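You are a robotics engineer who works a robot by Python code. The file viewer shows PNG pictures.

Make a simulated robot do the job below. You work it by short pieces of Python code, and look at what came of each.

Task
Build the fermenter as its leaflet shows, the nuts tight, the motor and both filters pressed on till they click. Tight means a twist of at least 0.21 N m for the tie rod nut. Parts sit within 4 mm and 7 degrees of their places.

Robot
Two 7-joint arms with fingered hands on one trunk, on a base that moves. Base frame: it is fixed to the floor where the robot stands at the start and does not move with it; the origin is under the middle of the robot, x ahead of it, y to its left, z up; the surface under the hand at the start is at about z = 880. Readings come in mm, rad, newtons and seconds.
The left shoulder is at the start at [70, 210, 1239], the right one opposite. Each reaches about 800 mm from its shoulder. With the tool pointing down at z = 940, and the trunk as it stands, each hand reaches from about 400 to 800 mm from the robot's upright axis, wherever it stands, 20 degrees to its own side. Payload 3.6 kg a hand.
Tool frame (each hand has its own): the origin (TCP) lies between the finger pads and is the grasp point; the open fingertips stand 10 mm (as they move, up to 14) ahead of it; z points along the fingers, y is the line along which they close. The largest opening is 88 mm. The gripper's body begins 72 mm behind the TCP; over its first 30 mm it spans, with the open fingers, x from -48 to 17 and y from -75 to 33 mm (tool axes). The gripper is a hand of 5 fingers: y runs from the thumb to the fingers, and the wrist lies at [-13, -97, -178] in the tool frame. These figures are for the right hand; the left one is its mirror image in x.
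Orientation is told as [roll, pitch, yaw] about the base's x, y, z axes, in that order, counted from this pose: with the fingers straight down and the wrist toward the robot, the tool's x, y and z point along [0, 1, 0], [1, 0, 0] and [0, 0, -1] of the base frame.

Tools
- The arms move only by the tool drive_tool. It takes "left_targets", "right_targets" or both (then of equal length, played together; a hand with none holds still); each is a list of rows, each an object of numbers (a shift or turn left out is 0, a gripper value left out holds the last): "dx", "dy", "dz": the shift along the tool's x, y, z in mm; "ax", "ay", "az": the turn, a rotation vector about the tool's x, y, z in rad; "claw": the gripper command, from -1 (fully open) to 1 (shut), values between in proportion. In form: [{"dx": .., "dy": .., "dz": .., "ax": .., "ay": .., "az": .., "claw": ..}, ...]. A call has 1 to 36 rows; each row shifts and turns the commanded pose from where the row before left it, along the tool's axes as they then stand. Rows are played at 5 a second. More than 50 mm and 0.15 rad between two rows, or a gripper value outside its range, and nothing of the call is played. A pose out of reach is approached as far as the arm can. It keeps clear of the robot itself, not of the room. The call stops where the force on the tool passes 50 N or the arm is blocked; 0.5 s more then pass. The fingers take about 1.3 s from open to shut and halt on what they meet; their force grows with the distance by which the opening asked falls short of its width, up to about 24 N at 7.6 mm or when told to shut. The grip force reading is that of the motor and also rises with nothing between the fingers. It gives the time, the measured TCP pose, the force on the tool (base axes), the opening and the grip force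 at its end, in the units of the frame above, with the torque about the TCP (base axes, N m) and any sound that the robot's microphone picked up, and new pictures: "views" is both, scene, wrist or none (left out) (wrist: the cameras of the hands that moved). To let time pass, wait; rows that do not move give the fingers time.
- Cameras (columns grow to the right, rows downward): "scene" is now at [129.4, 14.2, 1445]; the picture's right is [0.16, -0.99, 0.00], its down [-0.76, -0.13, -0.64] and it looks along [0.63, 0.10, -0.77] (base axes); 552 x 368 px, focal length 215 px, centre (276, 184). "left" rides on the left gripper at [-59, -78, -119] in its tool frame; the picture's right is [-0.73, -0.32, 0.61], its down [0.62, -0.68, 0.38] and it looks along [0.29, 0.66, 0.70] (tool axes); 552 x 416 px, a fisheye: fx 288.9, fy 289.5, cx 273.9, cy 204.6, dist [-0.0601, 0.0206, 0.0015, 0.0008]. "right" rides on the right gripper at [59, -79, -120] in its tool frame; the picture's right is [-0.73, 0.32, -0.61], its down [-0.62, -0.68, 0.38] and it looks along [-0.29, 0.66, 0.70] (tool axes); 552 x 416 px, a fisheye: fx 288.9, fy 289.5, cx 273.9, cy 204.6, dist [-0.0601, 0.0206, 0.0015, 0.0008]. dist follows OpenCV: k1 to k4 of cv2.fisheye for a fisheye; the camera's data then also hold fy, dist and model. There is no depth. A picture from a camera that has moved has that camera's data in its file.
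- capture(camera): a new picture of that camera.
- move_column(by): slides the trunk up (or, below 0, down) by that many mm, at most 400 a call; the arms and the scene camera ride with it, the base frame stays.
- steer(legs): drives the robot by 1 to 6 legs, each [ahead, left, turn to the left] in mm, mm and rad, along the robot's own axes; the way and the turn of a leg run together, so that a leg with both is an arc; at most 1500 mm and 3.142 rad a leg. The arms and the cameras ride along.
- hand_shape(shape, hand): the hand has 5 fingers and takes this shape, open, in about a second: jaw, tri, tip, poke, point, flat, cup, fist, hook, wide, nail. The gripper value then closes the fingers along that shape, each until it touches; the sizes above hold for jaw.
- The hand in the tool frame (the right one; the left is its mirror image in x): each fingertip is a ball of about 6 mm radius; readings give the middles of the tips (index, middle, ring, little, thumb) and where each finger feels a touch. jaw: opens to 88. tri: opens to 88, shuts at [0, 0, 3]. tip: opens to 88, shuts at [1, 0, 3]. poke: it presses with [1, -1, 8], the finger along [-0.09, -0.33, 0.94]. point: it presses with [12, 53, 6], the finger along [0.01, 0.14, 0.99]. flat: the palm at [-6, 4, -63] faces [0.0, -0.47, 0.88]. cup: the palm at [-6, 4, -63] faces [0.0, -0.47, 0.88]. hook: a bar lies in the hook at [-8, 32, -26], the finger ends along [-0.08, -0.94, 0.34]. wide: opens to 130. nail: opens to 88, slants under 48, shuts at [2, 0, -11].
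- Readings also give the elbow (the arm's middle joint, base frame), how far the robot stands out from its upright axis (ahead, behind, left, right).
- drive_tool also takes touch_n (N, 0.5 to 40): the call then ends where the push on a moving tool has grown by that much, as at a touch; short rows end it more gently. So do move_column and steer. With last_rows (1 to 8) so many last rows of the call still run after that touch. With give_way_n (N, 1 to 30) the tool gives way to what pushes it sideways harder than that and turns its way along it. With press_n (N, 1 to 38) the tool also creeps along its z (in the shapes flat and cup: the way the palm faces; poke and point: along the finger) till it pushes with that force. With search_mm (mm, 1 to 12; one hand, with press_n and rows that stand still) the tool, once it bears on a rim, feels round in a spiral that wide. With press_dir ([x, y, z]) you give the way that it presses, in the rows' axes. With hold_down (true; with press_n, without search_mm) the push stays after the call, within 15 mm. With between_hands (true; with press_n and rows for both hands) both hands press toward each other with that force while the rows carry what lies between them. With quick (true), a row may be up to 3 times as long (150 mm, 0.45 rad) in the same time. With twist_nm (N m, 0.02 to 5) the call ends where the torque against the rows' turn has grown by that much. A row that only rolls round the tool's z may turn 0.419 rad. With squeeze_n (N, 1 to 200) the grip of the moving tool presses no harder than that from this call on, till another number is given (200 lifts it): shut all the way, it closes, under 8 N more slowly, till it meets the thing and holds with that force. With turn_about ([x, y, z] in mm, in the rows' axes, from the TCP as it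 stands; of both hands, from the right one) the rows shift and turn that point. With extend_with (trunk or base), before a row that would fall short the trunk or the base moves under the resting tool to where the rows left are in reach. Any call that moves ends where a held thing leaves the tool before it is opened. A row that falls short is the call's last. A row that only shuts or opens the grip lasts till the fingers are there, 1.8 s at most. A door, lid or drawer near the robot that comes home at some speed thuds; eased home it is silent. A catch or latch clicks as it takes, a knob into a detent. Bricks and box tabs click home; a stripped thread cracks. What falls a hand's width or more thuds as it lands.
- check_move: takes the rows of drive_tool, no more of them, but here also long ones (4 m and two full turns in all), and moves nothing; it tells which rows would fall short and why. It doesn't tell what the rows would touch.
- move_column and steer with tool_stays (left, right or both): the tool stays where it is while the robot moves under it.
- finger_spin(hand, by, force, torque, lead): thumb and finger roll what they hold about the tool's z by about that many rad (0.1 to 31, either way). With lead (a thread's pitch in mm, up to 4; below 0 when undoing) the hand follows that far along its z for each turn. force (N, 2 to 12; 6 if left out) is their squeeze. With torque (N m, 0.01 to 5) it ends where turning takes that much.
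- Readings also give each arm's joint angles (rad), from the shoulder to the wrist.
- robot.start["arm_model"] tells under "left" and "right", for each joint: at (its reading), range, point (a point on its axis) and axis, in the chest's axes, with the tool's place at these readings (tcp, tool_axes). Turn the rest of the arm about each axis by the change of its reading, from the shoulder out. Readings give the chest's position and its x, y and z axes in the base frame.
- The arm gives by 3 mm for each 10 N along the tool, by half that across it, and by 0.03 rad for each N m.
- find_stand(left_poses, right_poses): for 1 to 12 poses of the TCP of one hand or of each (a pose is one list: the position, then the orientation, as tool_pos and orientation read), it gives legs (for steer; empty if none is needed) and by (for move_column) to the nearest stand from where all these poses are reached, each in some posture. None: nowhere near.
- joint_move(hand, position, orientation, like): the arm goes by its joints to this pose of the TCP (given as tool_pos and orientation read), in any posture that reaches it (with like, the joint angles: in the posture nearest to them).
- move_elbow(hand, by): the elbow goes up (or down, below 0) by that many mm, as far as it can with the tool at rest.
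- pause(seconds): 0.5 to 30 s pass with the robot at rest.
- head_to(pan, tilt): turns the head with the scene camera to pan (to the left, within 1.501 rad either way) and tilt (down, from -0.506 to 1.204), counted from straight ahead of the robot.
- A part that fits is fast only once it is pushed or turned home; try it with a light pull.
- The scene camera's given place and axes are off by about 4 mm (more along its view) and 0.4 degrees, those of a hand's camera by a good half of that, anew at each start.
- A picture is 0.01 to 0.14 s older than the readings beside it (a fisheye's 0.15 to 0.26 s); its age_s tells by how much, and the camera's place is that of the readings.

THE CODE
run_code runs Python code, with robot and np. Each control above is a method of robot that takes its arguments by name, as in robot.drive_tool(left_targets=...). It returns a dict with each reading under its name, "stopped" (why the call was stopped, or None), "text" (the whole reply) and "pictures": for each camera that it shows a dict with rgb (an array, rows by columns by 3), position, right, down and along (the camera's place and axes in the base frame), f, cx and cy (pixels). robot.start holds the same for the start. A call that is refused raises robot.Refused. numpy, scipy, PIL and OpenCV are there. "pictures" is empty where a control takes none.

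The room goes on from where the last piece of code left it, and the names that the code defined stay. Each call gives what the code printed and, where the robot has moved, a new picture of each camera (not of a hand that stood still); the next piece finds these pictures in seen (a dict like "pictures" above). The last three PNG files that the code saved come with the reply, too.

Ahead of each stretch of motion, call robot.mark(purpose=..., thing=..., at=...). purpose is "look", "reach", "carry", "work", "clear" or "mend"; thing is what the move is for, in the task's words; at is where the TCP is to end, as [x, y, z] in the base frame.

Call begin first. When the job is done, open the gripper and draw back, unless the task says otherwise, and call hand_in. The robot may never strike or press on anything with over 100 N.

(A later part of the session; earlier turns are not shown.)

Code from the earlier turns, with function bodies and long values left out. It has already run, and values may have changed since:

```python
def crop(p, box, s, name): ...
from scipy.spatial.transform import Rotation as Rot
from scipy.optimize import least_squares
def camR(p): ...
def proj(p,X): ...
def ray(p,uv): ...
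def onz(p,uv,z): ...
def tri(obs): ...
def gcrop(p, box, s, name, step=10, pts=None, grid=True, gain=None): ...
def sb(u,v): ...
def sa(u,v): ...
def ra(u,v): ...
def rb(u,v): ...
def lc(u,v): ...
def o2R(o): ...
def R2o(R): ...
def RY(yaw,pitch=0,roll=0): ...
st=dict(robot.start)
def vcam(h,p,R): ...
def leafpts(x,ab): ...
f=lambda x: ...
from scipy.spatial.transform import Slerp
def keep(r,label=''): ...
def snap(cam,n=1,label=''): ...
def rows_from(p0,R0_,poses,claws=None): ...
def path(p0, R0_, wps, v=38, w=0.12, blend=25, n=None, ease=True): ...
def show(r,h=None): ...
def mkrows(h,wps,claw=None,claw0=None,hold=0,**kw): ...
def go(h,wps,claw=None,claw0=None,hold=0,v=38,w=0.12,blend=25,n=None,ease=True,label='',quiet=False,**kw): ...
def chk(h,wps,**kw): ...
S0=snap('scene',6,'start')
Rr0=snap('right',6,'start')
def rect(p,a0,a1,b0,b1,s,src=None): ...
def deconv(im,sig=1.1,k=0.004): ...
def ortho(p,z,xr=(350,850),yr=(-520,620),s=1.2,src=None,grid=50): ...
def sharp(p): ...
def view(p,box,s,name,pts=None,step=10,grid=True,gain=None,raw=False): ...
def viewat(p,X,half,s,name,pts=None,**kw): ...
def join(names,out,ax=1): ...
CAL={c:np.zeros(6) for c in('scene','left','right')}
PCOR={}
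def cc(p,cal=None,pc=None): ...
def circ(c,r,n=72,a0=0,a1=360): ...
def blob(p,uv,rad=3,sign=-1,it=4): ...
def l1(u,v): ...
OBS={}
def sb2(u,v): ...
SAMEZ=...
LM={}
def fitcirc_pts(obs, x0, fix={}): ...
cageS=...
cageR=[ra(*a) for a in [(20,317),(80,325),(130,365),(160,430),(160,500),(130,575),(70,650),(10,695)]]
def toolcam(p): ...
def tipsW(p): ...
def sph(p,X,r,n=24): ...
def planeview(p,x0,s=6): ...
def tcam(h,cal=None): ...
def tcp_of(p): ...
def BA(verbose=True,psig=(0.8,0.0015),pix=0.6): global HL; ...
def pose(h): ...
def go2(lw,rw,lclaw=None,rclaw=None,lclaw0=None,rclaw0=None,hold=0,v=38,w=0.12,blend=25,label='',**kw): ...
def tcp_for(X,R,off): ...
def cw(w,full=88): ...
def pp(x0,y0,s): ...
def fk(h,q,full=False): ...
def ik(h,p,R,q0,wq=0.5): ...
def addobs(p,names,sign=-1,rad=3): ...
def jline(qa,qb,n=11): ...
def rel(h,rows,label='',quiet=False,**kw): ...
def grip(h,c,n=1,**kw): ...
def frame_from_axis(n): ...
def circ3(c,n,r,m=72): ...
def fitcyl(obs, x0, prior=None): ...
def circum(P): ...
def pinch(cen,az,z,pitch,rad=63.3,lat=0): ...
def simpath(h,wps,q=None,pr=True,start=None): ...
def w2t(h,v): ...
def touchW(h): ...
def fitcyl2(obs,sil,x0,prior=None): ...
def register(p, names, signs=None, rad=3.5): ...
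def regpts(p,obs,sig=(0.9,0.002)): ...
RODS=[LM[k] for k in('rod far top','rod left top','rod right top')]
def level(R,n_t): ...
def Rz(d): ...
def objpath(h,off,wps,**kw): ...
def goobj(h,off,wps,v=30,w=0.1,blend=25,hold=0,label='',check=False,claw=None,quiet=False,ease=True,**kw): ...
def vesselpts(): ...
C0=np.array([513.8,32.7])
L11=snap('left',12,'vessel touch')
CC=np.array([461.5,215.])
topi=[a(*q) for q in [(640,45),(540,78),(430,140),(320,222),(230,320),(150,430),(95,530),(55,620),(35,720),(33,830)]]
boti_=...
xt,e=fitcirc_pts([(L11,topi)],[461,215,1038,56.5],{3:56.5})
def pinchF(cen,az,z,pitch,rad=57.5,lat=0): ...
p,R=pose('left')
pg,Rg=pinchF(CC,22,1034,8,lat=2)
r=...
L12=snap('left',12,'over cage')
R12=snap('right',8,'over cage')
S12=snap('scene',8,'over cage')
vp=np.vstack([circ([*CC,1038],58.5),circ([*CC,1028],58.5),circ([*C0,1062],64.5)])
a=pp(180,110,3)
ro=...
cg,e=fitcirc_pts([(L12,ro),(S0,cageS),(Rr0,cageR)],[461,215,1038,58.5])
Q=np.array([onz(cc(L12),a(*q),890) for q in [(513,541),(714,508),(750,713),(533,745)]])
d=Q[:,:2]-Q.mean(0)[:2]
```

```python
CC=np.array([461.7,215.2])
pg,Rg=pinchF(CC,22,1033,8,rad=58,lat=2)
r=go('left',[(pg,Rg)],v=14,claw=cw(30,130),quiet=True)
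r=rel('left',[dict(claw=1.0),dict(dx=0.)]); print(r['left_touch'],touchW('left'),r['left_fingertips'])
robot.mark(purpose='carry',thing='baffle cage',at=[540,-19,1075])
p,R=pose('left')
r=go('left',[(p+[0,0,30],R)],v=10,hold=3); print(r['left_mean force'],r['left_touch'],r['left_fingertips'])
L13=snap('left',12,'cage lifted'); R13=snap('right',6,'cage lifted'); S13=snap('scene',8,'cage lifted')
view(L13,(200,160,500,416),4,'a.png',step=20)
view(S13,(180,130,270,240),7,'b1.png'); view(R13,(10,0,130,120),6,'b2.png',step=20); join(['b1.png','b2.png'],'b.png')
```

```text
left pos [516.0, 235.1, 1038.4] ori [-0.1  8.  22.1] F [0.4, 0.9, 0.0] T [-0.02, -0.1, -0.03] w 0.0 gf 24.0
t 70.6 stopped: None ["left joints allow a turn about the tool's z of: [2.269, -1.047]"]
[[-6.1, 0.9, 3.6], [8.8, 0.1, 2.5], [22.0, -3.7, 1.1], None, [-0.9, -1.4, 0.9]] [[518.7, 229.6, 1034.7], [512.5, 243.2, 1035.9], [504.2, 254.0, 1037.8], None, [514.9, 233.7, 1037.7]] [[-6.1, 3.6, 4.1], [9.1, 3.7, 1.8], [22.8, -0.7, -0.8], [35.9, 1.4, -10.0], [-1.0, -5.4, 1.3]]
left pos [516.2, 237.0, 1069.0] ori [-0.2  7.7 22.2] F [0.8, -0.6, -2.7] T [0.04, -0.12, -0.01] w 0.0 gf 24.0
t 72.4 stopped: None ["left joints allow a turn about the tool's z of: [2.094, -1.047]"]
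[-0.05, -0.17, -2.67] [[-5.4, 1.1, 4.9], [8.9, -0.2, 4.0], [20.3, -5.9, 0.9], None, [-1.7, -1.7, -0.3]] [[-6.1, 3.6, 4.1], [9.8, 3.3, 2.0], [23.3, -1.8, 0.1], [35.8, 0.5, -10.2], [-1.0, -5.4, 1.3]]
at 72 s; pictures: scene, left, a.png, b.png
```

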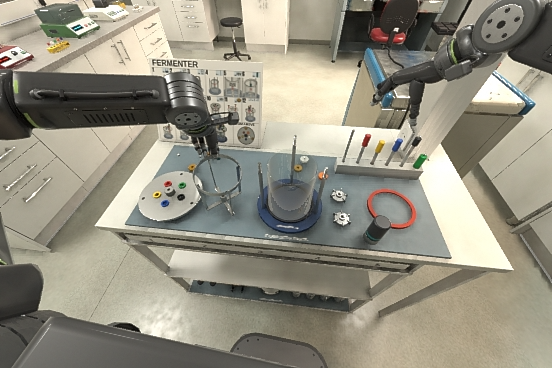

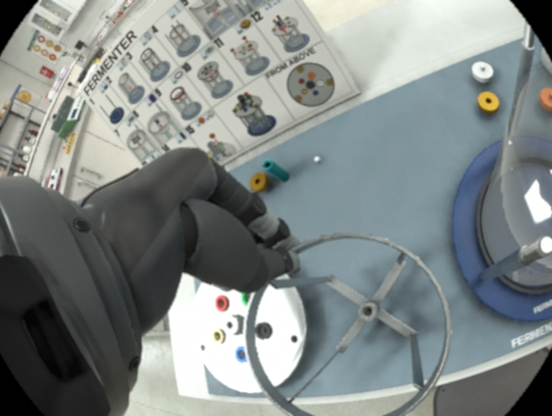

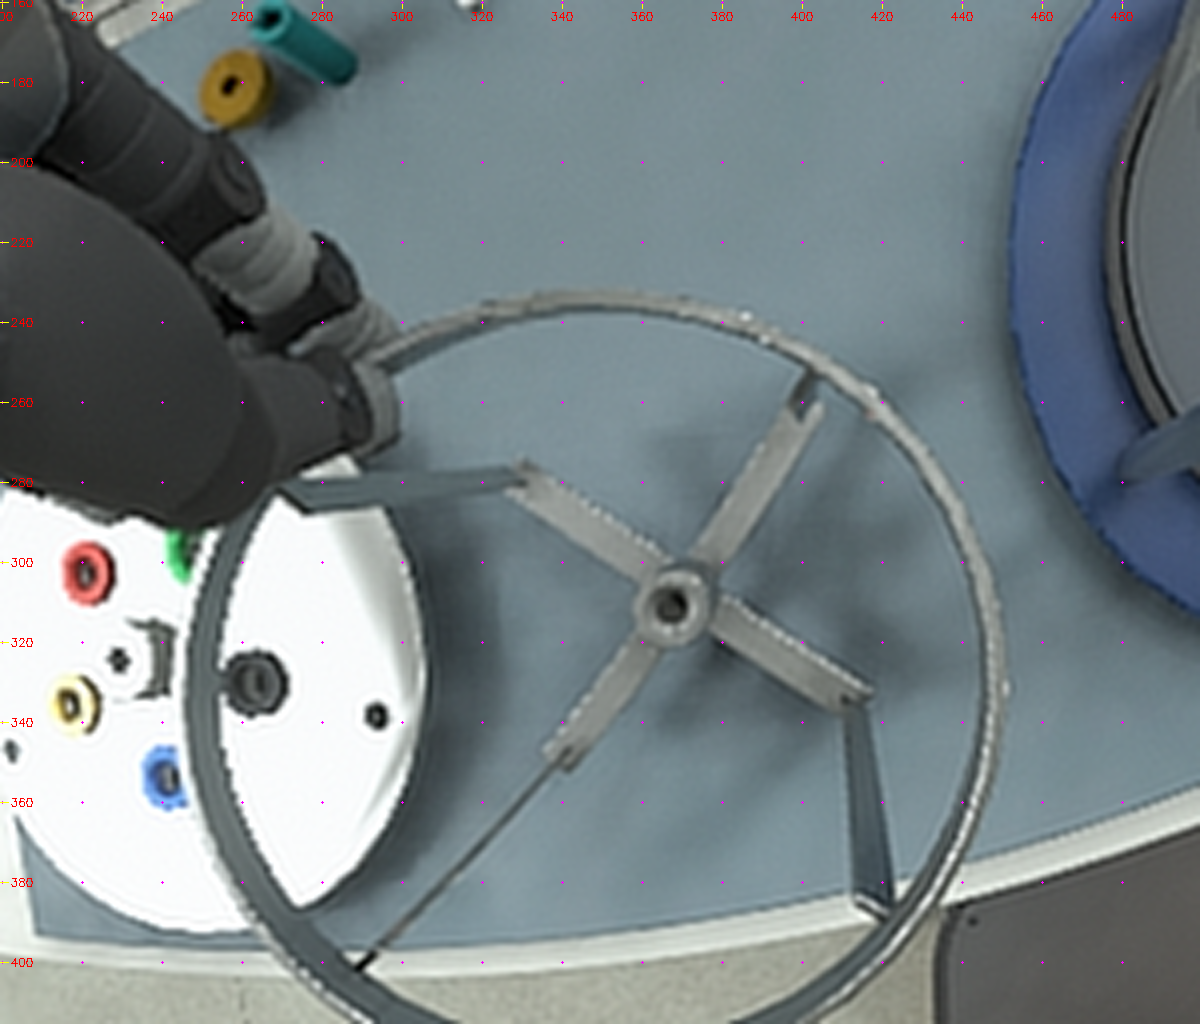

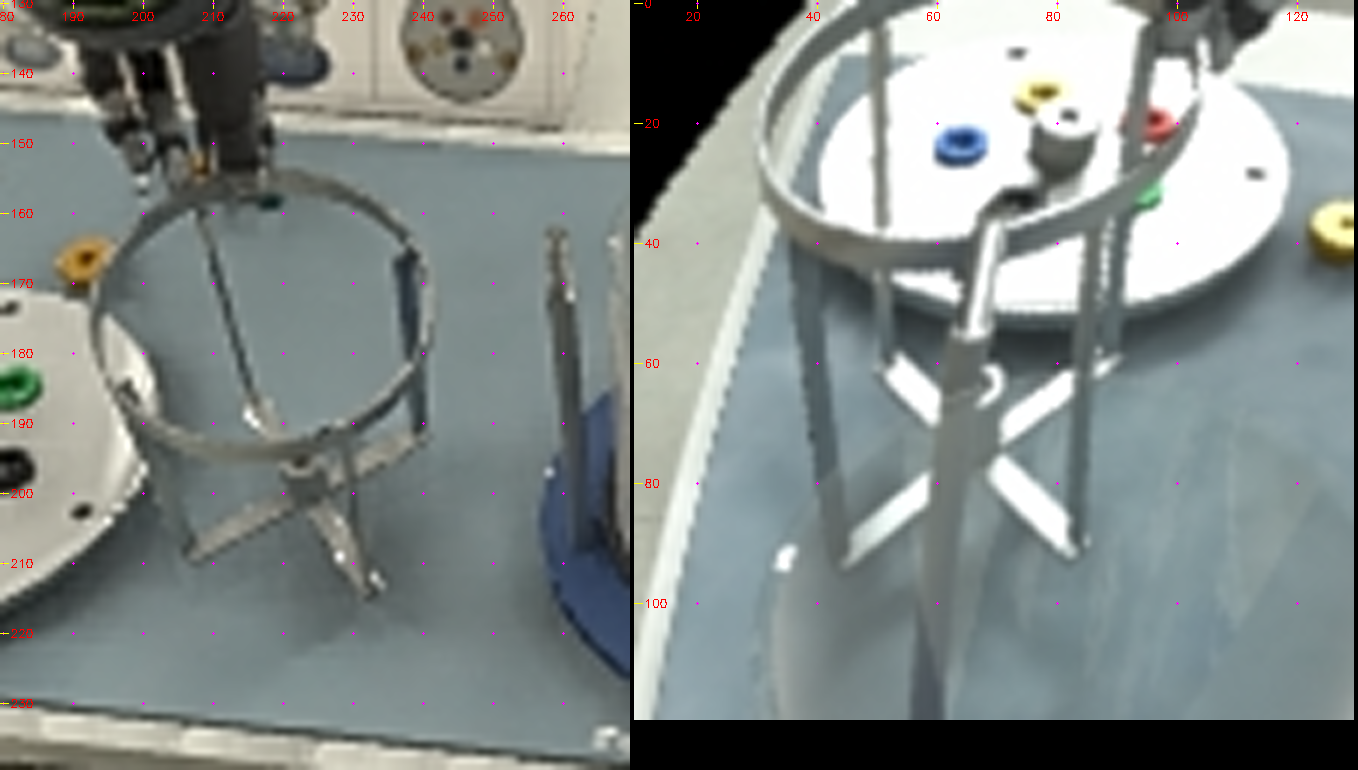

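```python
def fitbody(pts,circs,X0,R0b,prior=None):
    # pts: (pic, body xyz, uv); circs: (pic, uvs, z, r) about the body's z axis
    cs={}
    for o in pts+circs: cs[o[0]['id']]=cc(o[0])
    rs=[(cs[p['id']],np.array([ray(cs[p['id']],uv) for uv in uvs]),z,r) for p,uvs,z,r in circs]
    def f(x):
        Rb=Rot.from_rotvec(x[3:6]).as_matrix()@R0b; n=Rb[:,2]; out=[proj(cs[p['id']],x[:3]+Rb@np.array(b,float))[0]-np.array(uv) for p,b,uv in pts]
        for c,d,z,r in rs:
            C=x[:3]+n*z; o=c['position']; t=((C-o)@n)/(d@n); q=o+d*t[:,None]; rr=np.linalg.norm(q-C,axis=1)
            e=(q-C)/rr[:,None]; k=np.sqrt(1+((e*d).sum(1)/(d@n))**2); out.append((rr-r)*c['f']/t/k)
        if prior is not None: out.append(np.atleast_1d(prior(x,Rb)))
        return np.concatenate(out)
    r=least_squares(f,np.r_[X0,0,0,0.],loss='soft_l1',f_scale=.7,x_scale=[1,1,1,.01,.01,.01]); return r.x[:3],Rot.from_rotvec(r.x[3:]).as_matrix()@R0b,r.fun
register(L13,['teal','nut2','nut1','hole right','plate hub'],rad=4); register(R13,['nut1','imp1','imp2','hole far','dot1']); register(S13,['nut1','imp1','imp2','nut3','hole right'],rad=2.5)
a=pp(200,160,4); c=pp(180,130,7); b=lambda u,v: pp(10,0,6)(u-634,v)
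ARM=[(58,0,3),(0,58,3),(-58,0,3),(0,-58,3)]
pts=[(L13,ARM[0],a(515,474)),(L13,ARM[1],a(553,762)),(L13,ARM[2],a(862,702)),(L13,ARM[3],a(808,400)),(L13,(0,0,32.5),a(671,606)),
     (S13,ARM[1],c(188,557)),(S13,ARM[2],c(379,595)),(S13,ARM[3],c(425,436)),(R13,ARM[2],b(843,562)),(R13,ARM[3],b(1080,553)),(R13,ARM[0],b(1114,360)),(R13,ARM[1],b(885,362))]
ro=[a(*q) for q in [(450,316),(520,297),(600,290),(700,300),(800,337),(900,410),(970,520),(1006,660),(990,800),(940,915),(185,700),(205,830),(260,945)]]
roS=[c(*q) for q in [(92,310),(110,245),(180,190),(280,168),(370,190),(425,250),(432,310),(390,385),(280,440),(180,430),(115,385)]]
Xb,Rb,e=fitbody(pts,[(L13,ro,151.5,59),(S13,roS,151.5,58.5)],[470,220,915],Rz(43)); print(Xb,np.degrees(Rot.from_matrix(Rb).as_euler('xyz')),e.round(1))
p,R=pose('left'); CB_t=R.T@(Xb-p); CR_t=R.T@Rb; print(CB_t,tcp_of(L13)[0]-p)
Rt=Rz(48.3-90)@CR_t.T; print(np.degrees(R2o(Rt)),np.array([*C0,906])-Rt@CB_t)
R1=level(R,CR_t[:,2]); wps=[((Xb[0]-3,Xb[1]+5,1000),R1),((Xb[0]-3,Xb[1]+5,1130),R1),((*C0,1132),Rt),((*C0,1080),Rt)]
goobj('left',CB_t,wps+[((*C0,920),Rt)],check=True)
```

```text
reg left [-0.21 -0.03 -0.18] [ 0.01 -0.05  0.04] res [ 0.2 -0.3 -0.2 -0.2 -0.1  0.2  0.   0.1 -0.1  0.2]
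reg right [ 0.04 -0.55  0.1 ] [0.02 0.02 0.04] res [ 0.1 -0.1  0.1  0.  -0.2 -0.2  0.1  0.  -0.1  0.1]
reg scene [ 0.09  0.   -0.21] [-0.    0.01 -0.02] res [-0.2  0.   0.4 -0.5  0.1  0.3 -0.2  0.1 -0.  -0. ]
[480.27 230.81 910.36] [ 0.21 -9.8  44.9 ] [-1.9 -0.9  0.8  0.2 -0.1  0.7  0.5 -0.8  0.3  0.1 -0.5 -0.  -0.7  0.2 -0.  -0.6 -1.5  0.5  0.1  0.  -0.2 -0.8 -0.5 -0.1  0.1 -0.  -0.2  0.1  0.2  0.4 -0.9
 -0.6  0.   1.9 -1.7 -0.6  2.  -0.   0.6  0.2  0.3  0.7  0.4  0.  -0.5 -0.3 -0.2  0.1]
[  8.47 -14.09 161.94] [-0.18  0.53 -0.45]
[ -4.36  16.61 -65.32] [ 542.31  -20.06 1057.33]
32 every row is in reach
left fingertips at the last pose, as now bent (base frame): [[536.0, -26.0, 1066.0], [550.0, -19.0, 1067.0], [561.0, -9.0, 1070.0], [575.0, -7.0, 1078.0], [538.0, -16.0, 1070.0]]
at 72 s; pictures: scene
```

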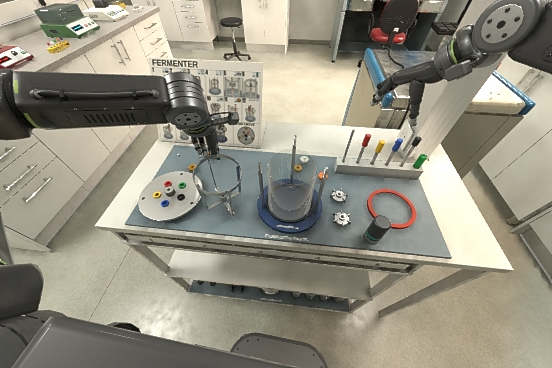

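```python
r=goobj('left',CB_t,[((462,217,928),R1)],v=10,w=0.05,hold=4); print(r['left_mean force'],r['left_touch'],r['left_fingertips'])
L14=snap('left',12,'cage level')
def cagepts():
    p,R=pose('left'); X=p+R@CB_t; B=R@CR_t; return np.vstack([X+np.array(ARM+[(0,0,32.5)])@B.T,X+circ([0,0,151.5],59)@B.T])
def toolpts(p,Pt): return proj(tcam(p['cam']),Pt)
def overlay_t(p,box,s,name,Pt,**kw):
    q=dict(tcam(p['cam'])); q['rgb']=np.clip(sharp(p),0,255).astype(np.uint8); gcrop(q,box,s,name,20,Pt,kw.get('grid',True),kw.get('gain'))
Pt=CB_t+np.vstack([np.array(ARM+[(0,0,32.5)]),circ([0,0,151.5],59)])@CR_t.T
overlay_t(L13,(230,210,470,416),3,'a1.png',Pt); overlay_t(L14,(230,210,470,416),3,'a2.png',Pt); join(['a1.png','a2.png'],'a.png')
```

```text
left pos [517.2, 241.7, 1078.8] ori [-4.4 16.8 21.3] F [0.1, 0.2, -2.8] T [0.03, -0.11, 0.0] w 0.0 gf 24.5
t 74.3 stopped: None ["left joints allow a turn about the tool's z of: [1.92, -0.873]"]
[0.5, 0.05, -2.39] [[-5.6, 1.2, 5.4], [11.4, -0.2, 6.5], [21.2, -5.8, 2.6], None, [0.5, -3.1, 1.3]] [[-5.7, 3.3, 3.9], [9.6, 3.3, 1.8], [23.3, -1.8, 0.1], [35.8, 0.5, -10.2], [-0.7, -6.0, 2.5]]
at 74 s; pictures: scene, left, a.png
```

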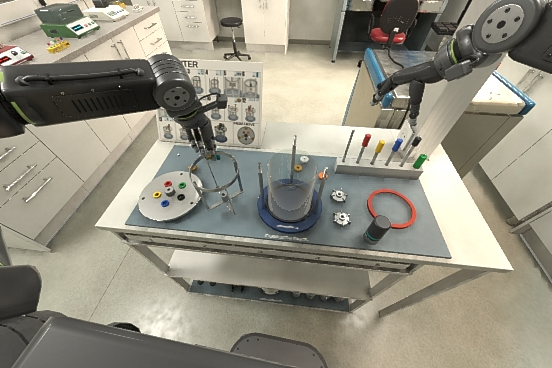

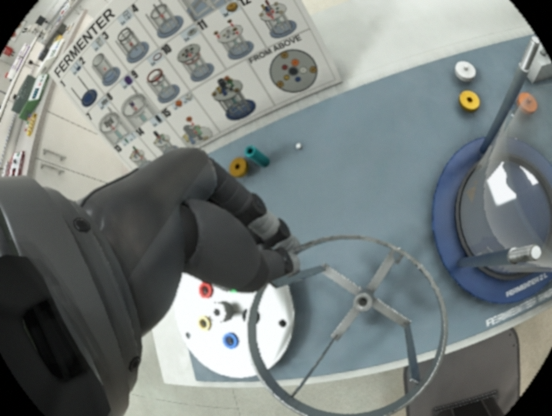

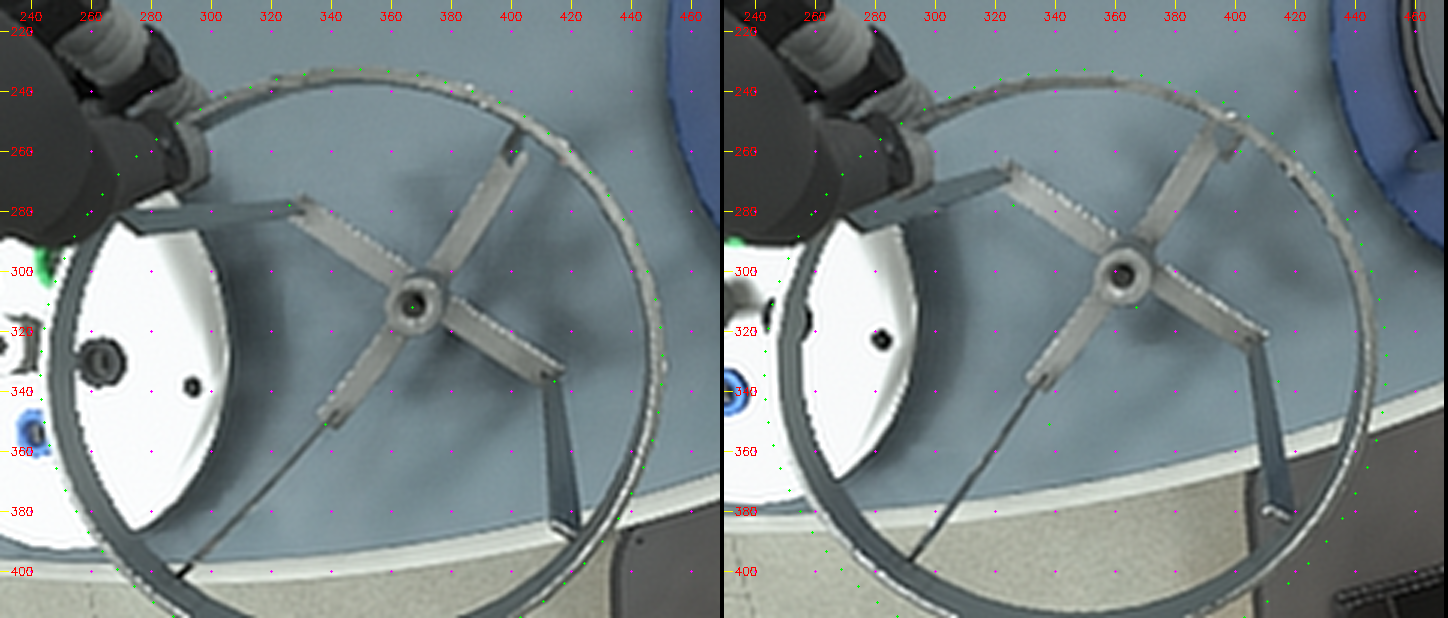

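```python
R14=snap('right',6,'cage level'); S14=snap('scene',8,'cage level')
register(L14,['teal','nut2','nut1','hole right'],rad=4); register(R14,['nut1','imp1','imp2','hole far','dot1']); register(S14,['nut1','imp1','imp2','nut3','hole right'],rad=2.5)
a=lambda u,v: pp(230,210,3)(u-724,v)
pts=[(L14,ARM[0],a(1008,170)),(L14,ARM[1],a(1034,384)),(L14,ARM[2],a(1263,342)),(L14,(0,0,32.5),a(1122,276))]
ro=[a(*q) for q in [(950,100),(1010,80),(1080,74),(1160,86),(1240,117),(1310,175),(1360,255),(1377,345),(1365,440),(1325,525),(779,330),(790,430),(830,520),(900,590)]]
Xb,Rb,e=fitbody(pts,[(L14,ro,151.5,59)],[470,220,925],Rz(43)); print(Xb,np.degrees(Rot.from_matrix(Rb).as_euler('xyz')),e.round(1))
p,R=pose('left'); pc_,Rc_=tcp_of(L14)
for t in st['left_touch']:
    if t is not None:
        w=Rb.T@(pc_+Rc_@np.array(t)-Xb); print('contact radius %.1f height %.1f'%(np.hypot(*w[:2]),w[2]))
for t in st['left_fingertips']:
    w=Rb.T@(pc_+Rc_@np.array(t)-Xb); print('tip radius %.1f height %.1f'%(np.hypot(*w[:2]),w[2]))
CB_t=R.T@(Xb-p); CR_t=R.T@Rb
view(S14,(180,130,270,240),7,'b1.png',cagepts()); view(R14,(10,0,130,120),6,'b2.png',cagepts(),step=20); join(['b1.png','b2.png'],'b.png')
view(L14,(250,210,330,290),10,'a.png',cagepts(),gain=.7)
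```

```text
reg left [-0.31 -0.01 -0.08] [-0.   -0.05  0.03] res [ 0.3 -0.2 -0.1 -0.1 -0.2  0.1 -0.1  0.3]
reg right [-0.02 -0.49  0.03] [0.02 0.01 0.04] res [ 0.2 -0.1  0.   0.  -0.2 -0.2  0.1  0.  -0.1  0. ]
reg scene [ 0.01  0.06 -0.19] [-0.01 -0.01 -0.03] res [-0.1 -0.   0.2 -0.3  0.2  0.2 -0.7  0.3  0.1 -0.1]
[473.48 220.11 921.71] [-2.75 -4.11 43.45] [-1.5 -0.4  1.8  0.1 -0.2  1.3  1.6 -0.2  0.8  0.9  0.2 -0.6 -0.1 -0.3 -0.  -0.5  0.3  2.  -0.3 -1.4 -0.2  0.5]
contact radius 59.7 height 147.5
contact radius 59.2 height 146.0
contact radius 58.7 height 151.2
contact radius 57.2 height 152.5
tip radius 62.2 height 148.1
tip radius 63.8 height 149.2
tip radius 63.8 height 151.9
tip radius 75.0 height 159.9
tip radius 54.0 height 152.6
at 74 s; pictures: b.png, a.png
```

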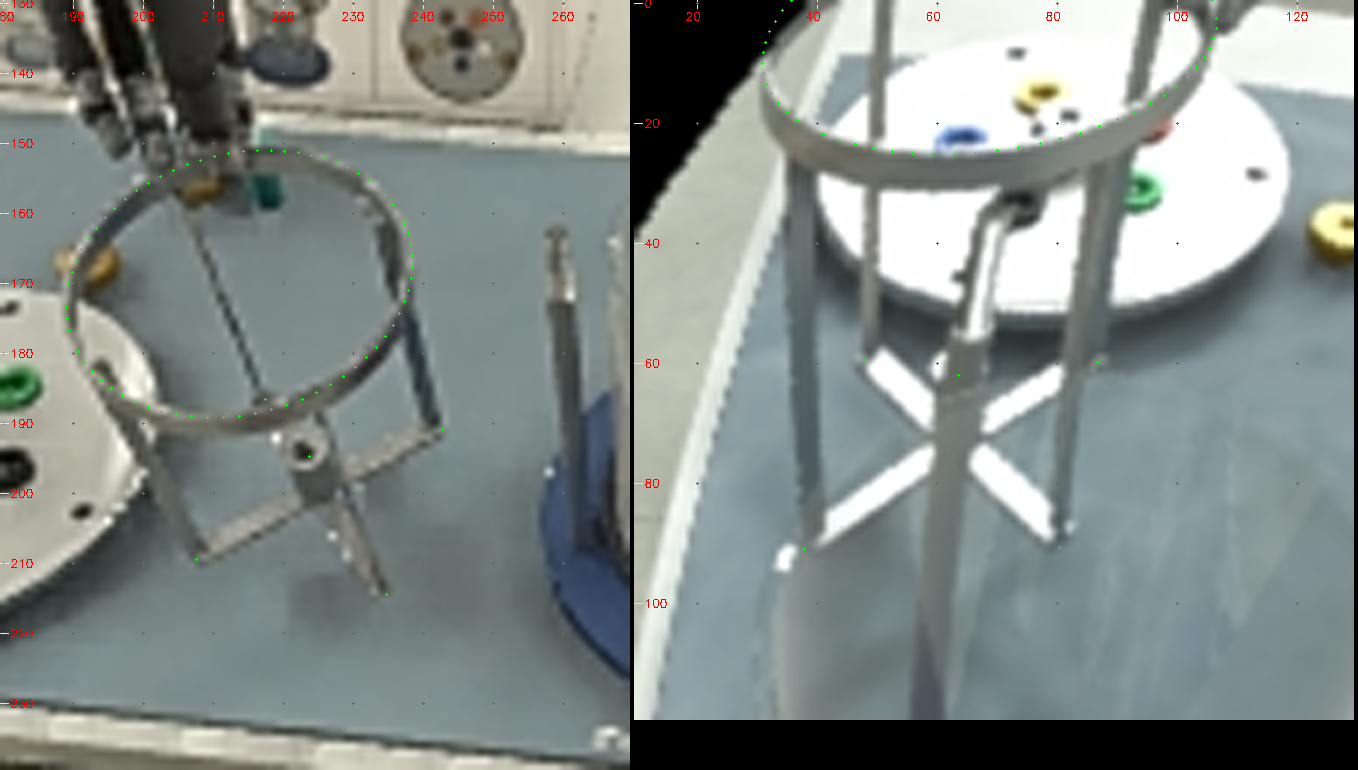

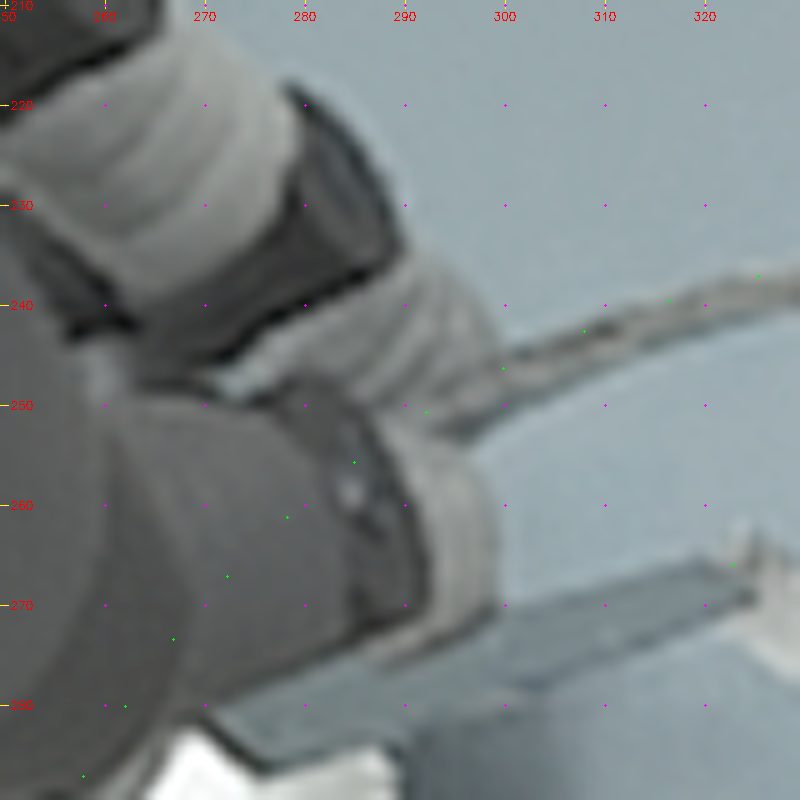

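```python
robot.mark(purpose='mend',thing='baffle cage (pinch too shallow; take it deeper)',at=[516,238,1033])
p,R=pose('left'); R1=level(R,CR_t[:,2]); Rh=Slerp([0,1],Rot.from_matrix([R,R1]))(0.6).as_matrix()
r=goobj('left',CB_t,[((465,217,900),Rh)],v=10,w=.04,quiet=True)
r=goobj('left',CB_t,[((463,216,880),R1)],v=3,w=.03,touch_n=3,ease=False); p,R=pose('left'); print(p+R@CB_t)
r=rel('left',[dict(claw=cw(16,130))])
L15=snap('left',12,'cage down'); register(L15,['teal','nut2','nut1','hole right'],rad=4)
overlay_t(L15,(230,200,470,416),4,'a.png',CB_t+np.vstack([np.array(ARM+[(0,0,32.5)]),circ([0,0,151.5],59)])@CR_t.T)
```

```text
left pos [519.0, 239.2, 1038.2] ori [-3.6 21.5 21.4] F [0.2, -0.2, -1.3] T [0.04, -0.1, 0.03] w 0.0 gf 24.1
t 77.6 stopped: stopped in row 7 (left hand): the force on the tool changed by as much as was asked; the commanded pose now lies on the row's line, as far along as the tool got ["left joints allow a turn about the tool's z of: [1.92, -1.047]", "stopped in row 7 (left hand): the force on the tool changed by as much as was asked; the commanded pose now lies on the row's line, as far along as the tool got"]
[462.58 215.18 885.57]
left pos [518.7, 239.2, 1039.4] ori [-3.5 21.5 21.4] F [0.5, -0.7, 0.4] T [-0.02, -0.01, 0.0] w 18.0 gf 0.0
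t 79.2 stopped: None ["left joints allow a turn about the tool's z of: [1.92, -1.047]"]
reg left [ 0.04 -0.1  -0.15] [ 0.01 -0.02  0.05] res [ 0.2 -0.4 -0.1 -0.1 -0.1  0.2 -0.   0.3]
at 79 s; pictures: scene, left, a.png
```

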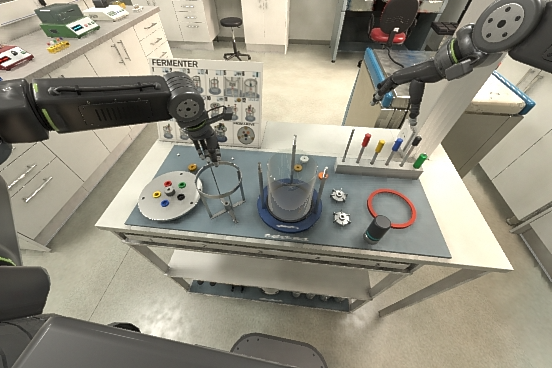

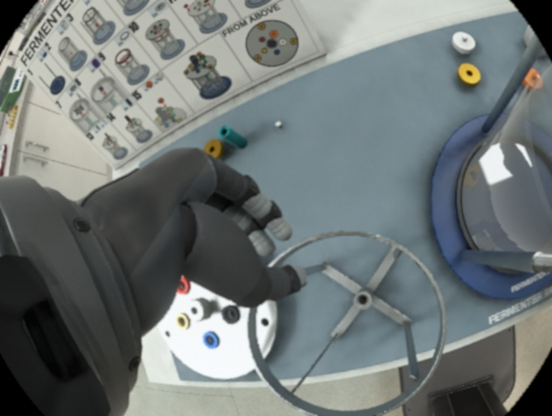

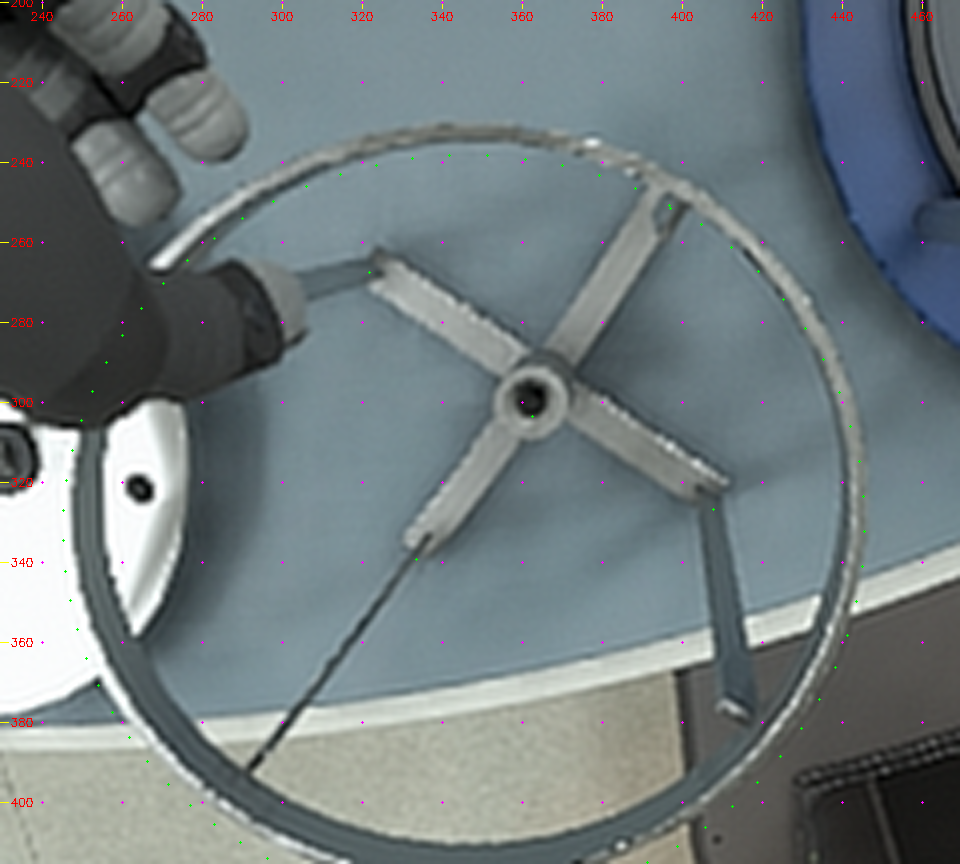

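```python
p,R=pose('left'); Rg=RY(21.4,24,-3.7)
r=go('left',[(p+[2,0.3,-6.3],Rg)],v=6,w=.05,quiet=True)
r=rel('left',[dict(claw=1.0),dict(dx=0.)]); print(r['left_touch'],touchW('left'),r['left_fingertips'])
robot.mark(purpose='carry',thing='baffle cage',at=[540,-19,1075])
p,R=pose('left')
r=go('left',[(p+[0,0,35],R)],v=12,hold=3); print(r['left_mean force'],r['left_touch'],r['left_fingertips'])
L16=snap('left',12,'cage lifted 2'); register(L16,['teal','nut2','nut1','hole right'],rad=4)
R16=snap('right',6,'cage lifted 2'); S16=snap('scene',8,'cage lifted 2')
view(L16,(230,190,470,416),4,'a.png',step=20)
view(S16,(180,130,270,240),7,'b1.png'); view(R16,(10,0,130,120),6,'b2.png',step=20); join(['b1.png','b2.png'],'b.png')
```

```text
left pos [521.4, 239.7, 1030.0] ori [-3.4 23.7 21.5] F [0.1, 0.8, -0.1] T [0.07, -0.17, 0.03] w 0.1 gf 23.5
t 82.0 stopped: None ["left joints allow a turn about the tool's z of: [1.745, -0.873]"]
[[-4.2, 2.2, 3.8], [9.1, -0.5, 3.8], [20.6, -5.5, 0.7], None, [-0.4, -2.9, -2.3]] [[523.6, 235.8, 1025.9], [516.1, 247.1, 1026.2], [508.5, 256.7, 1030.4], None, [519.9, 238.8, 1033.3]] [[-3.7, 5.1, 3.0], [9.7, 3.5, 2.4], [23.0, -3.2, -1.8], [36.2, 0.0, -11.0], [-0.3, -5.1, 2.2]]
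left pos [520.3, 240.1, 1065.9] ori [-3.9 24.  21.3] F [0.7, 0.8, -3.0] T [0.07, -0.13, -0.01] w 0.1 gf 24.3
t 83.9 stopped: None ["left joints allow a turn about the tool's z of: [1.745, -0.873]"]
[0.18, -0.3, -2.94] [[-5.5, 2.0, 5.2], [10.2, -0.9, 3.9], [20.7, -6.2, 3.1], None, [0.2, -2.5, -1.7]] [[-5.0, 5.3, 3.5], [10.9, 2.1, 2.8], [22.7, -2.5, 0.6], [36.2, 0.0, -11.0], [-0.2, -4.8, 1.3]]
reg left [-0.52 -0.24 -0.44] [ 0.02 -0.08  0.02] res [ 0.1 -0.4 -0.3 -0.2 -0.1  0.1 -0.   0.4]
at 84 s; pictures: scene, left, a.png, b.png
```

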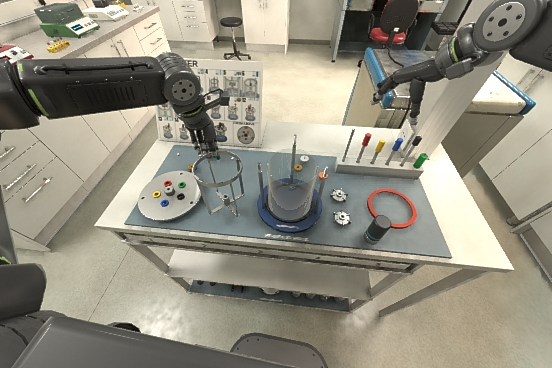

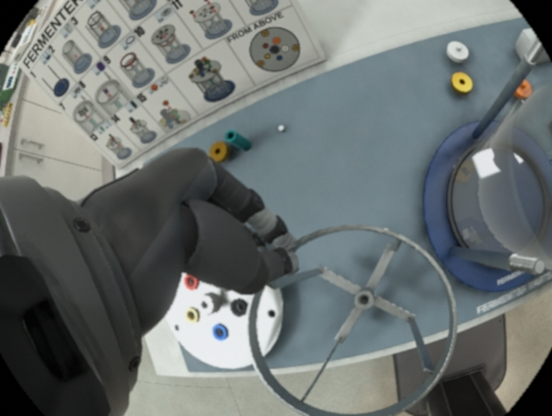

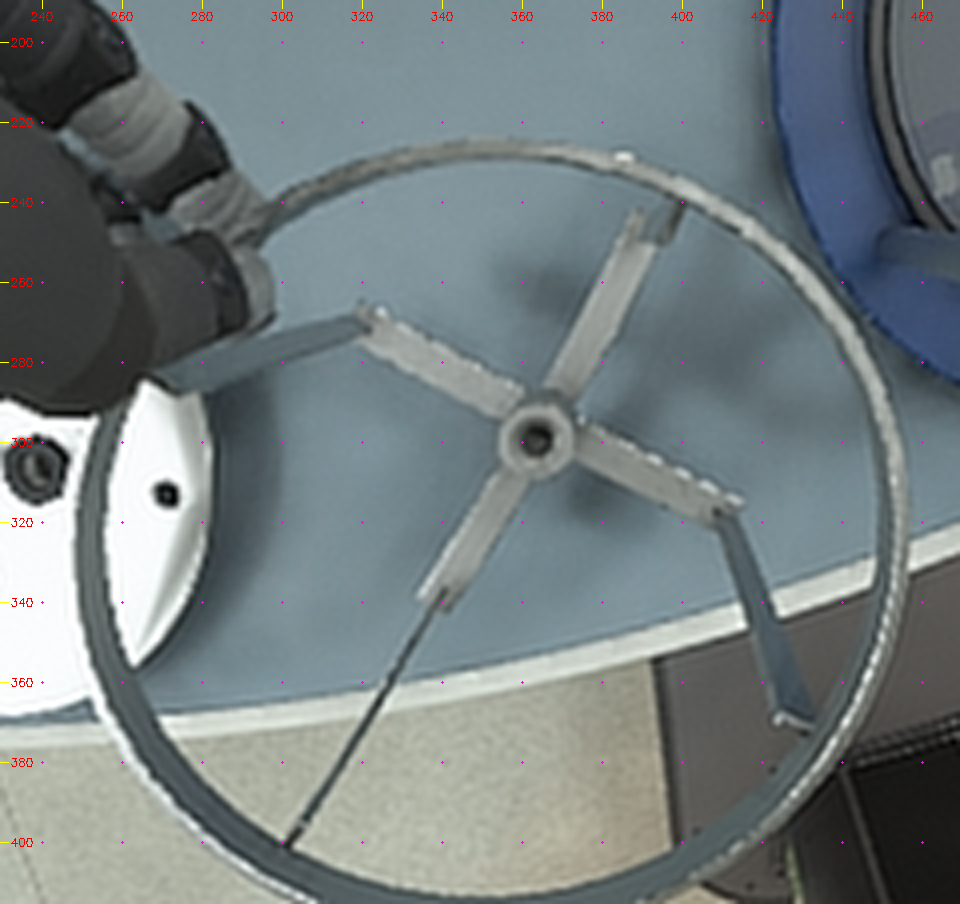

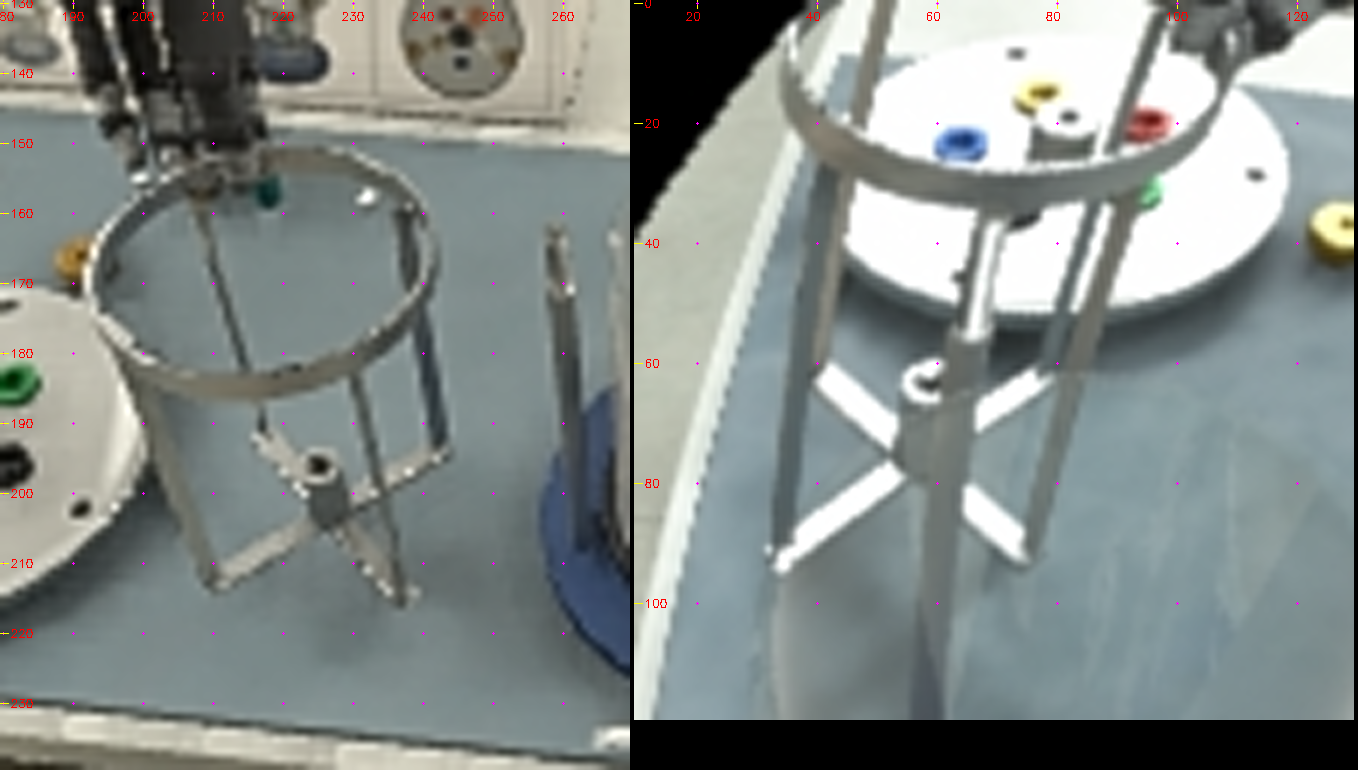

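```python
register(R16,['nut1','imp1','imp2','hole far','dot1']); register(S16,['nut1','imp1','imp2','dot3','hole right'],rad=2.5)
a=pp(230,190,4); c=pp(180,130,7); b=lambda u,v: pp(10,0,6)(u-634,v)
pts=[(L16,ARM[0],a(358,314)),(L16,ARM[1],a(431,606)),(L16,ARM[2],a(738,514)),(L16,(0,0,32.5),a(536,439)),
     (S16,ARM[1],c(211,586)),(S16,ARM[2],c(408,600)),(S16,ARM[3],c(450,452)),(S16,(0,0,32.5),c(318,465)),(R16,ARM[2],b(775,566)),(R16,ARM[3],b(1030,558)),(R16,ARM[1],b(818,370))]
ro=[a(*q) for q in [(320,180),(400,150),(500,138),(600,147),(700,183),(800,250),(880,365),(911,490),(898,630),(850,745),(76,540),(95,680),(150,780),(250,872)]]
Xb,Rb,e=fitbody(pts,[(L16,ro,151.5,59)],[462,215,920],Rz(43)); print(Xb,np.degrees(Rot.from_matrix(Rb).as_euler('xyz')),e.round(1))
p,R=pose('left'); pc_,Rc_=tcp_of(L16); print(pc_-p)
for t in st['left_touch']:
    if t is not None:
        w=Rb.T@(pc_+Rc_@np.array(t)-Xb); print('contact radius %.1f height %.1f'%(np.hypot(*w[:2]),w[2]))
CB_t=R.T@(Xb-p); CR_t=R.T@Rb
Rt=Rz(48.3-90)@CR_t.T; print(np.degrees(R2o(Rt)),np.array([*C0,906])-Rt@CB_t)
R1=level(R,CR_t[:,2]); wps=[((458,222,1000),R1),((458,222,1135),R1),((*C0,1135),Rt),((*C0,1074),Rt)]
goobj('left',CB_t,wps+[((*C0,920),Rt)],check=True)
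```

```text
reg right [-0.02 -0.6   0.11] [0.03 0.01 0.04] res [ 0.1 -0.   0.1 -0.1 -0.1 -0.2  0.  -0.  -0.   0.1]
reg scene [ 0.09 -0.11 -0.11] [ 0.02  0.02 -0.02] res [-0.2  0.2  0.4 -1.   0.   0.2 -0.1  0.1 -0.  -0.1]
[462.54 211.99 922.27] [ 2.1   1.15 49.07] [-0.4  0.3  0.9 -0.8 -0.9  0.9  1.1 -0.1 -0.7 -0.2 -0.3  0.5 -0.5 -0.8  0.3  0.6  0.2 -0.   0.8  1.4 -0.5  0.1 -0.2  0.3  0.   0.1 -0.2  0.4 -0.  -0.6 -0.5
  0.7 -1.2 -0.1  0.1  0.2]
[-0.7   0.7  -0.45]
contact radius 58.7 height 140.1
contact radius 59.3 height 141.0
contact radius 59.3 height 142.8
contact radius 57.8 height 147.6
[ -5.32  22.   -69.99] [ 542.51  -19.53 1051.61]
32 left hand would fall short: row 23 (row 23: joint 5, 6 at its end (1 is at the shoulder); short by 15.0 mm and 0.087 rad; another posture of the arm reaches the last pose; with extend_with the robot looks for a place from which the rows are in reach)
left fingertips at the last pose, as now bent (base frame): [[540.0, -25.0, 1061.0], [554.0, -17.0, 1062.0], [564.0, -9.0, 1065.0], [579.0, -10.0, 10
at 84 s; pictures: scene
```

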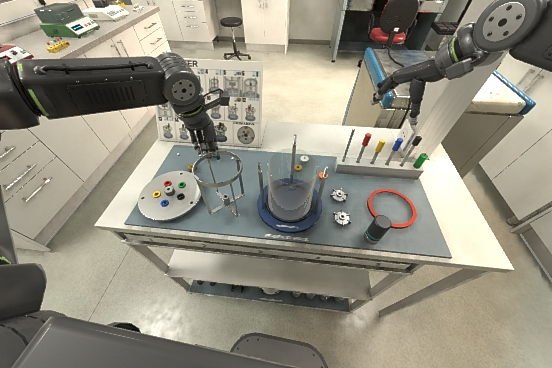

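```python
for zt in (1112,1106):
    wps=[((458,222,1000),R1),((458,222,zt),R1),((*C0,zt),Rt),((*C0,1074),Rt)]
    goobj('left',CB_t,wps+[((*C0,920),Rt)],check=True,blend=10)
print(st['left_joint angles'])
simpath('left',[(np.array(a_)-b_@CB_t,b_) for a_,b_ in wps+[((*C0,920),Rt)]])
```

```text
31 every row is in reach
left fingertips at the last pose, as now bent (base frame): [[540.0, -25.0, 1061.0], [554.0, -17.0, 1062.0], [564.0, -9.0, 1065.0], [579.0, -10.0, 1072.0], [541.0, -15.0, 1066.0]]
30 every row is in reach
left fingertips at the last pose, as now bent (base frame): [[539.0, -25.0, 1061.0], [554.0, -17.0, 1062.0], [564.0, -9.0, 1065.0], [579.0, -10.0, 1072.0], [541.0, -15.0, 1066.0]]
[1.99, 0.911, -2.046, 1.766, 1.599, -1.251, 1.229]
[ 510.  251. 1146.] [ 2.14  0.97 -1.98  1.78  1.68 -1.39  1.17] 0.0 0.0 elbow [ 244.  447. 1336.] cam [ 502.  198. 1290.]
[ 510.  251. 1252.] [ 2.52  0.79 -2.26  1.59  2.01 -1.41  1.01] 0.0 0.0 elbow [ 223.  411. 1418.] cam [ 502.  198. 1396.]
[ 543.  -20. 1252.] [ 2.26 -0.04 -2.26  0.86  2.73 -1.41 -0.54] 0.0 0.0 elbow [ 320.  176. 1420.] cam [ 489.  -11. 1396.]
[ 543.  -20. 1220.] [ 2.24 -0.01 -2.28  0.97  2.71 -1.31 -0.53] 0.0 0.0 elbow [ 324.  184. 1416.] cam [ 489.  -11. 1364.]
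[ 543.  -20. 1066.] [ 2.06  0.01 -2.38  1.19  2.63 -0.95 -0.51] 0.0 0.0 elbow [ 353.  191. 1367.] cam [ 489.  -11. 1210.]
at 84 s; pictures: scene
```

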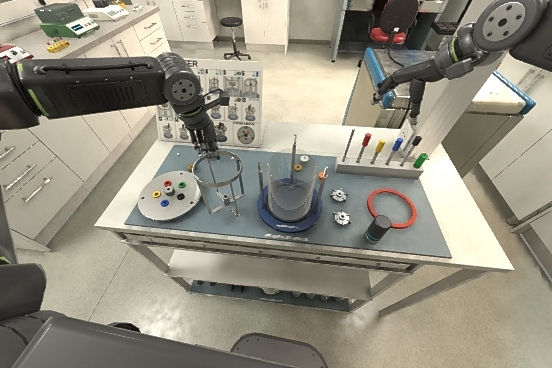

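```python
zt=1113
wps=[((458,222,1000),R1),((458,222,zt),R1),((*C0,zt),Rt),((*C0,1074),Rt)]
r=goobj('left',CB_t,wps,v=28,w=.09,blend=10,hold=2); print(r['left_mean force'],r['left_touch'],st['left_joint angles'])
L17=snap('left',12,'cage above'); R17=snap('right',6,'cage above'); S17=snap('scene',8,'cage above')
register(R17,['nut1','imp1','imp2','hole far','dot1']); register(S17,['nut1','imp1','imp2','dot3','hole right'],rad=2.5)
vp=np.vstack([cagepts(),circ([*C0,1062],64.5),RODS])
view(L17,(230,190,500,416),4,'a.png',vp,step=20)
view(S17,(250,70,340,200),7,'b1.png',vp); view(R17,(10,0,160,170),5.5,'b2.png',vp,step=20); join(['b1.png','b2.png'],'b.png')
```

```text
left pos [543.6, -19.8, 1219.7] ori [ -5.3  22.2 -70.1] F [-1.1, -0.7, -2.6] T [-0.14, -0.07, 0.0] w 0.1 gf 24.3
t 90.8 stopped: None ["left joints allow a turn about the tool's z of: [0.175, -1.047]"]
[0.08, 0.13, -2.82] [[-5.0, 1.1, 3.7], [8.1, 0.4, 4.7], [20.8, -6.5, 1.7], None, [1.5, -3.1, -2.1]] [2.21, 0.017, -2.199, 0.977, 2.621, -1.328, -0.483]
reg right [-0.14 -0.96  0.55] [ 0.03  0.01 -0.03] res [ 0.2 -0.2  0.1 -0.3 -0.  -0.1 -0.1  0.3 -0.3  0.2]
reg scene [ 0.16  0.01 -0.21] [0.01 0.04 0.01] res [ 1.1 -3.6  0.1  0.1  0.   0.4 -0.4  0.2 -0.1 -0.1]
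at 91 s; pictures: scene, left, a.png, b.png
```

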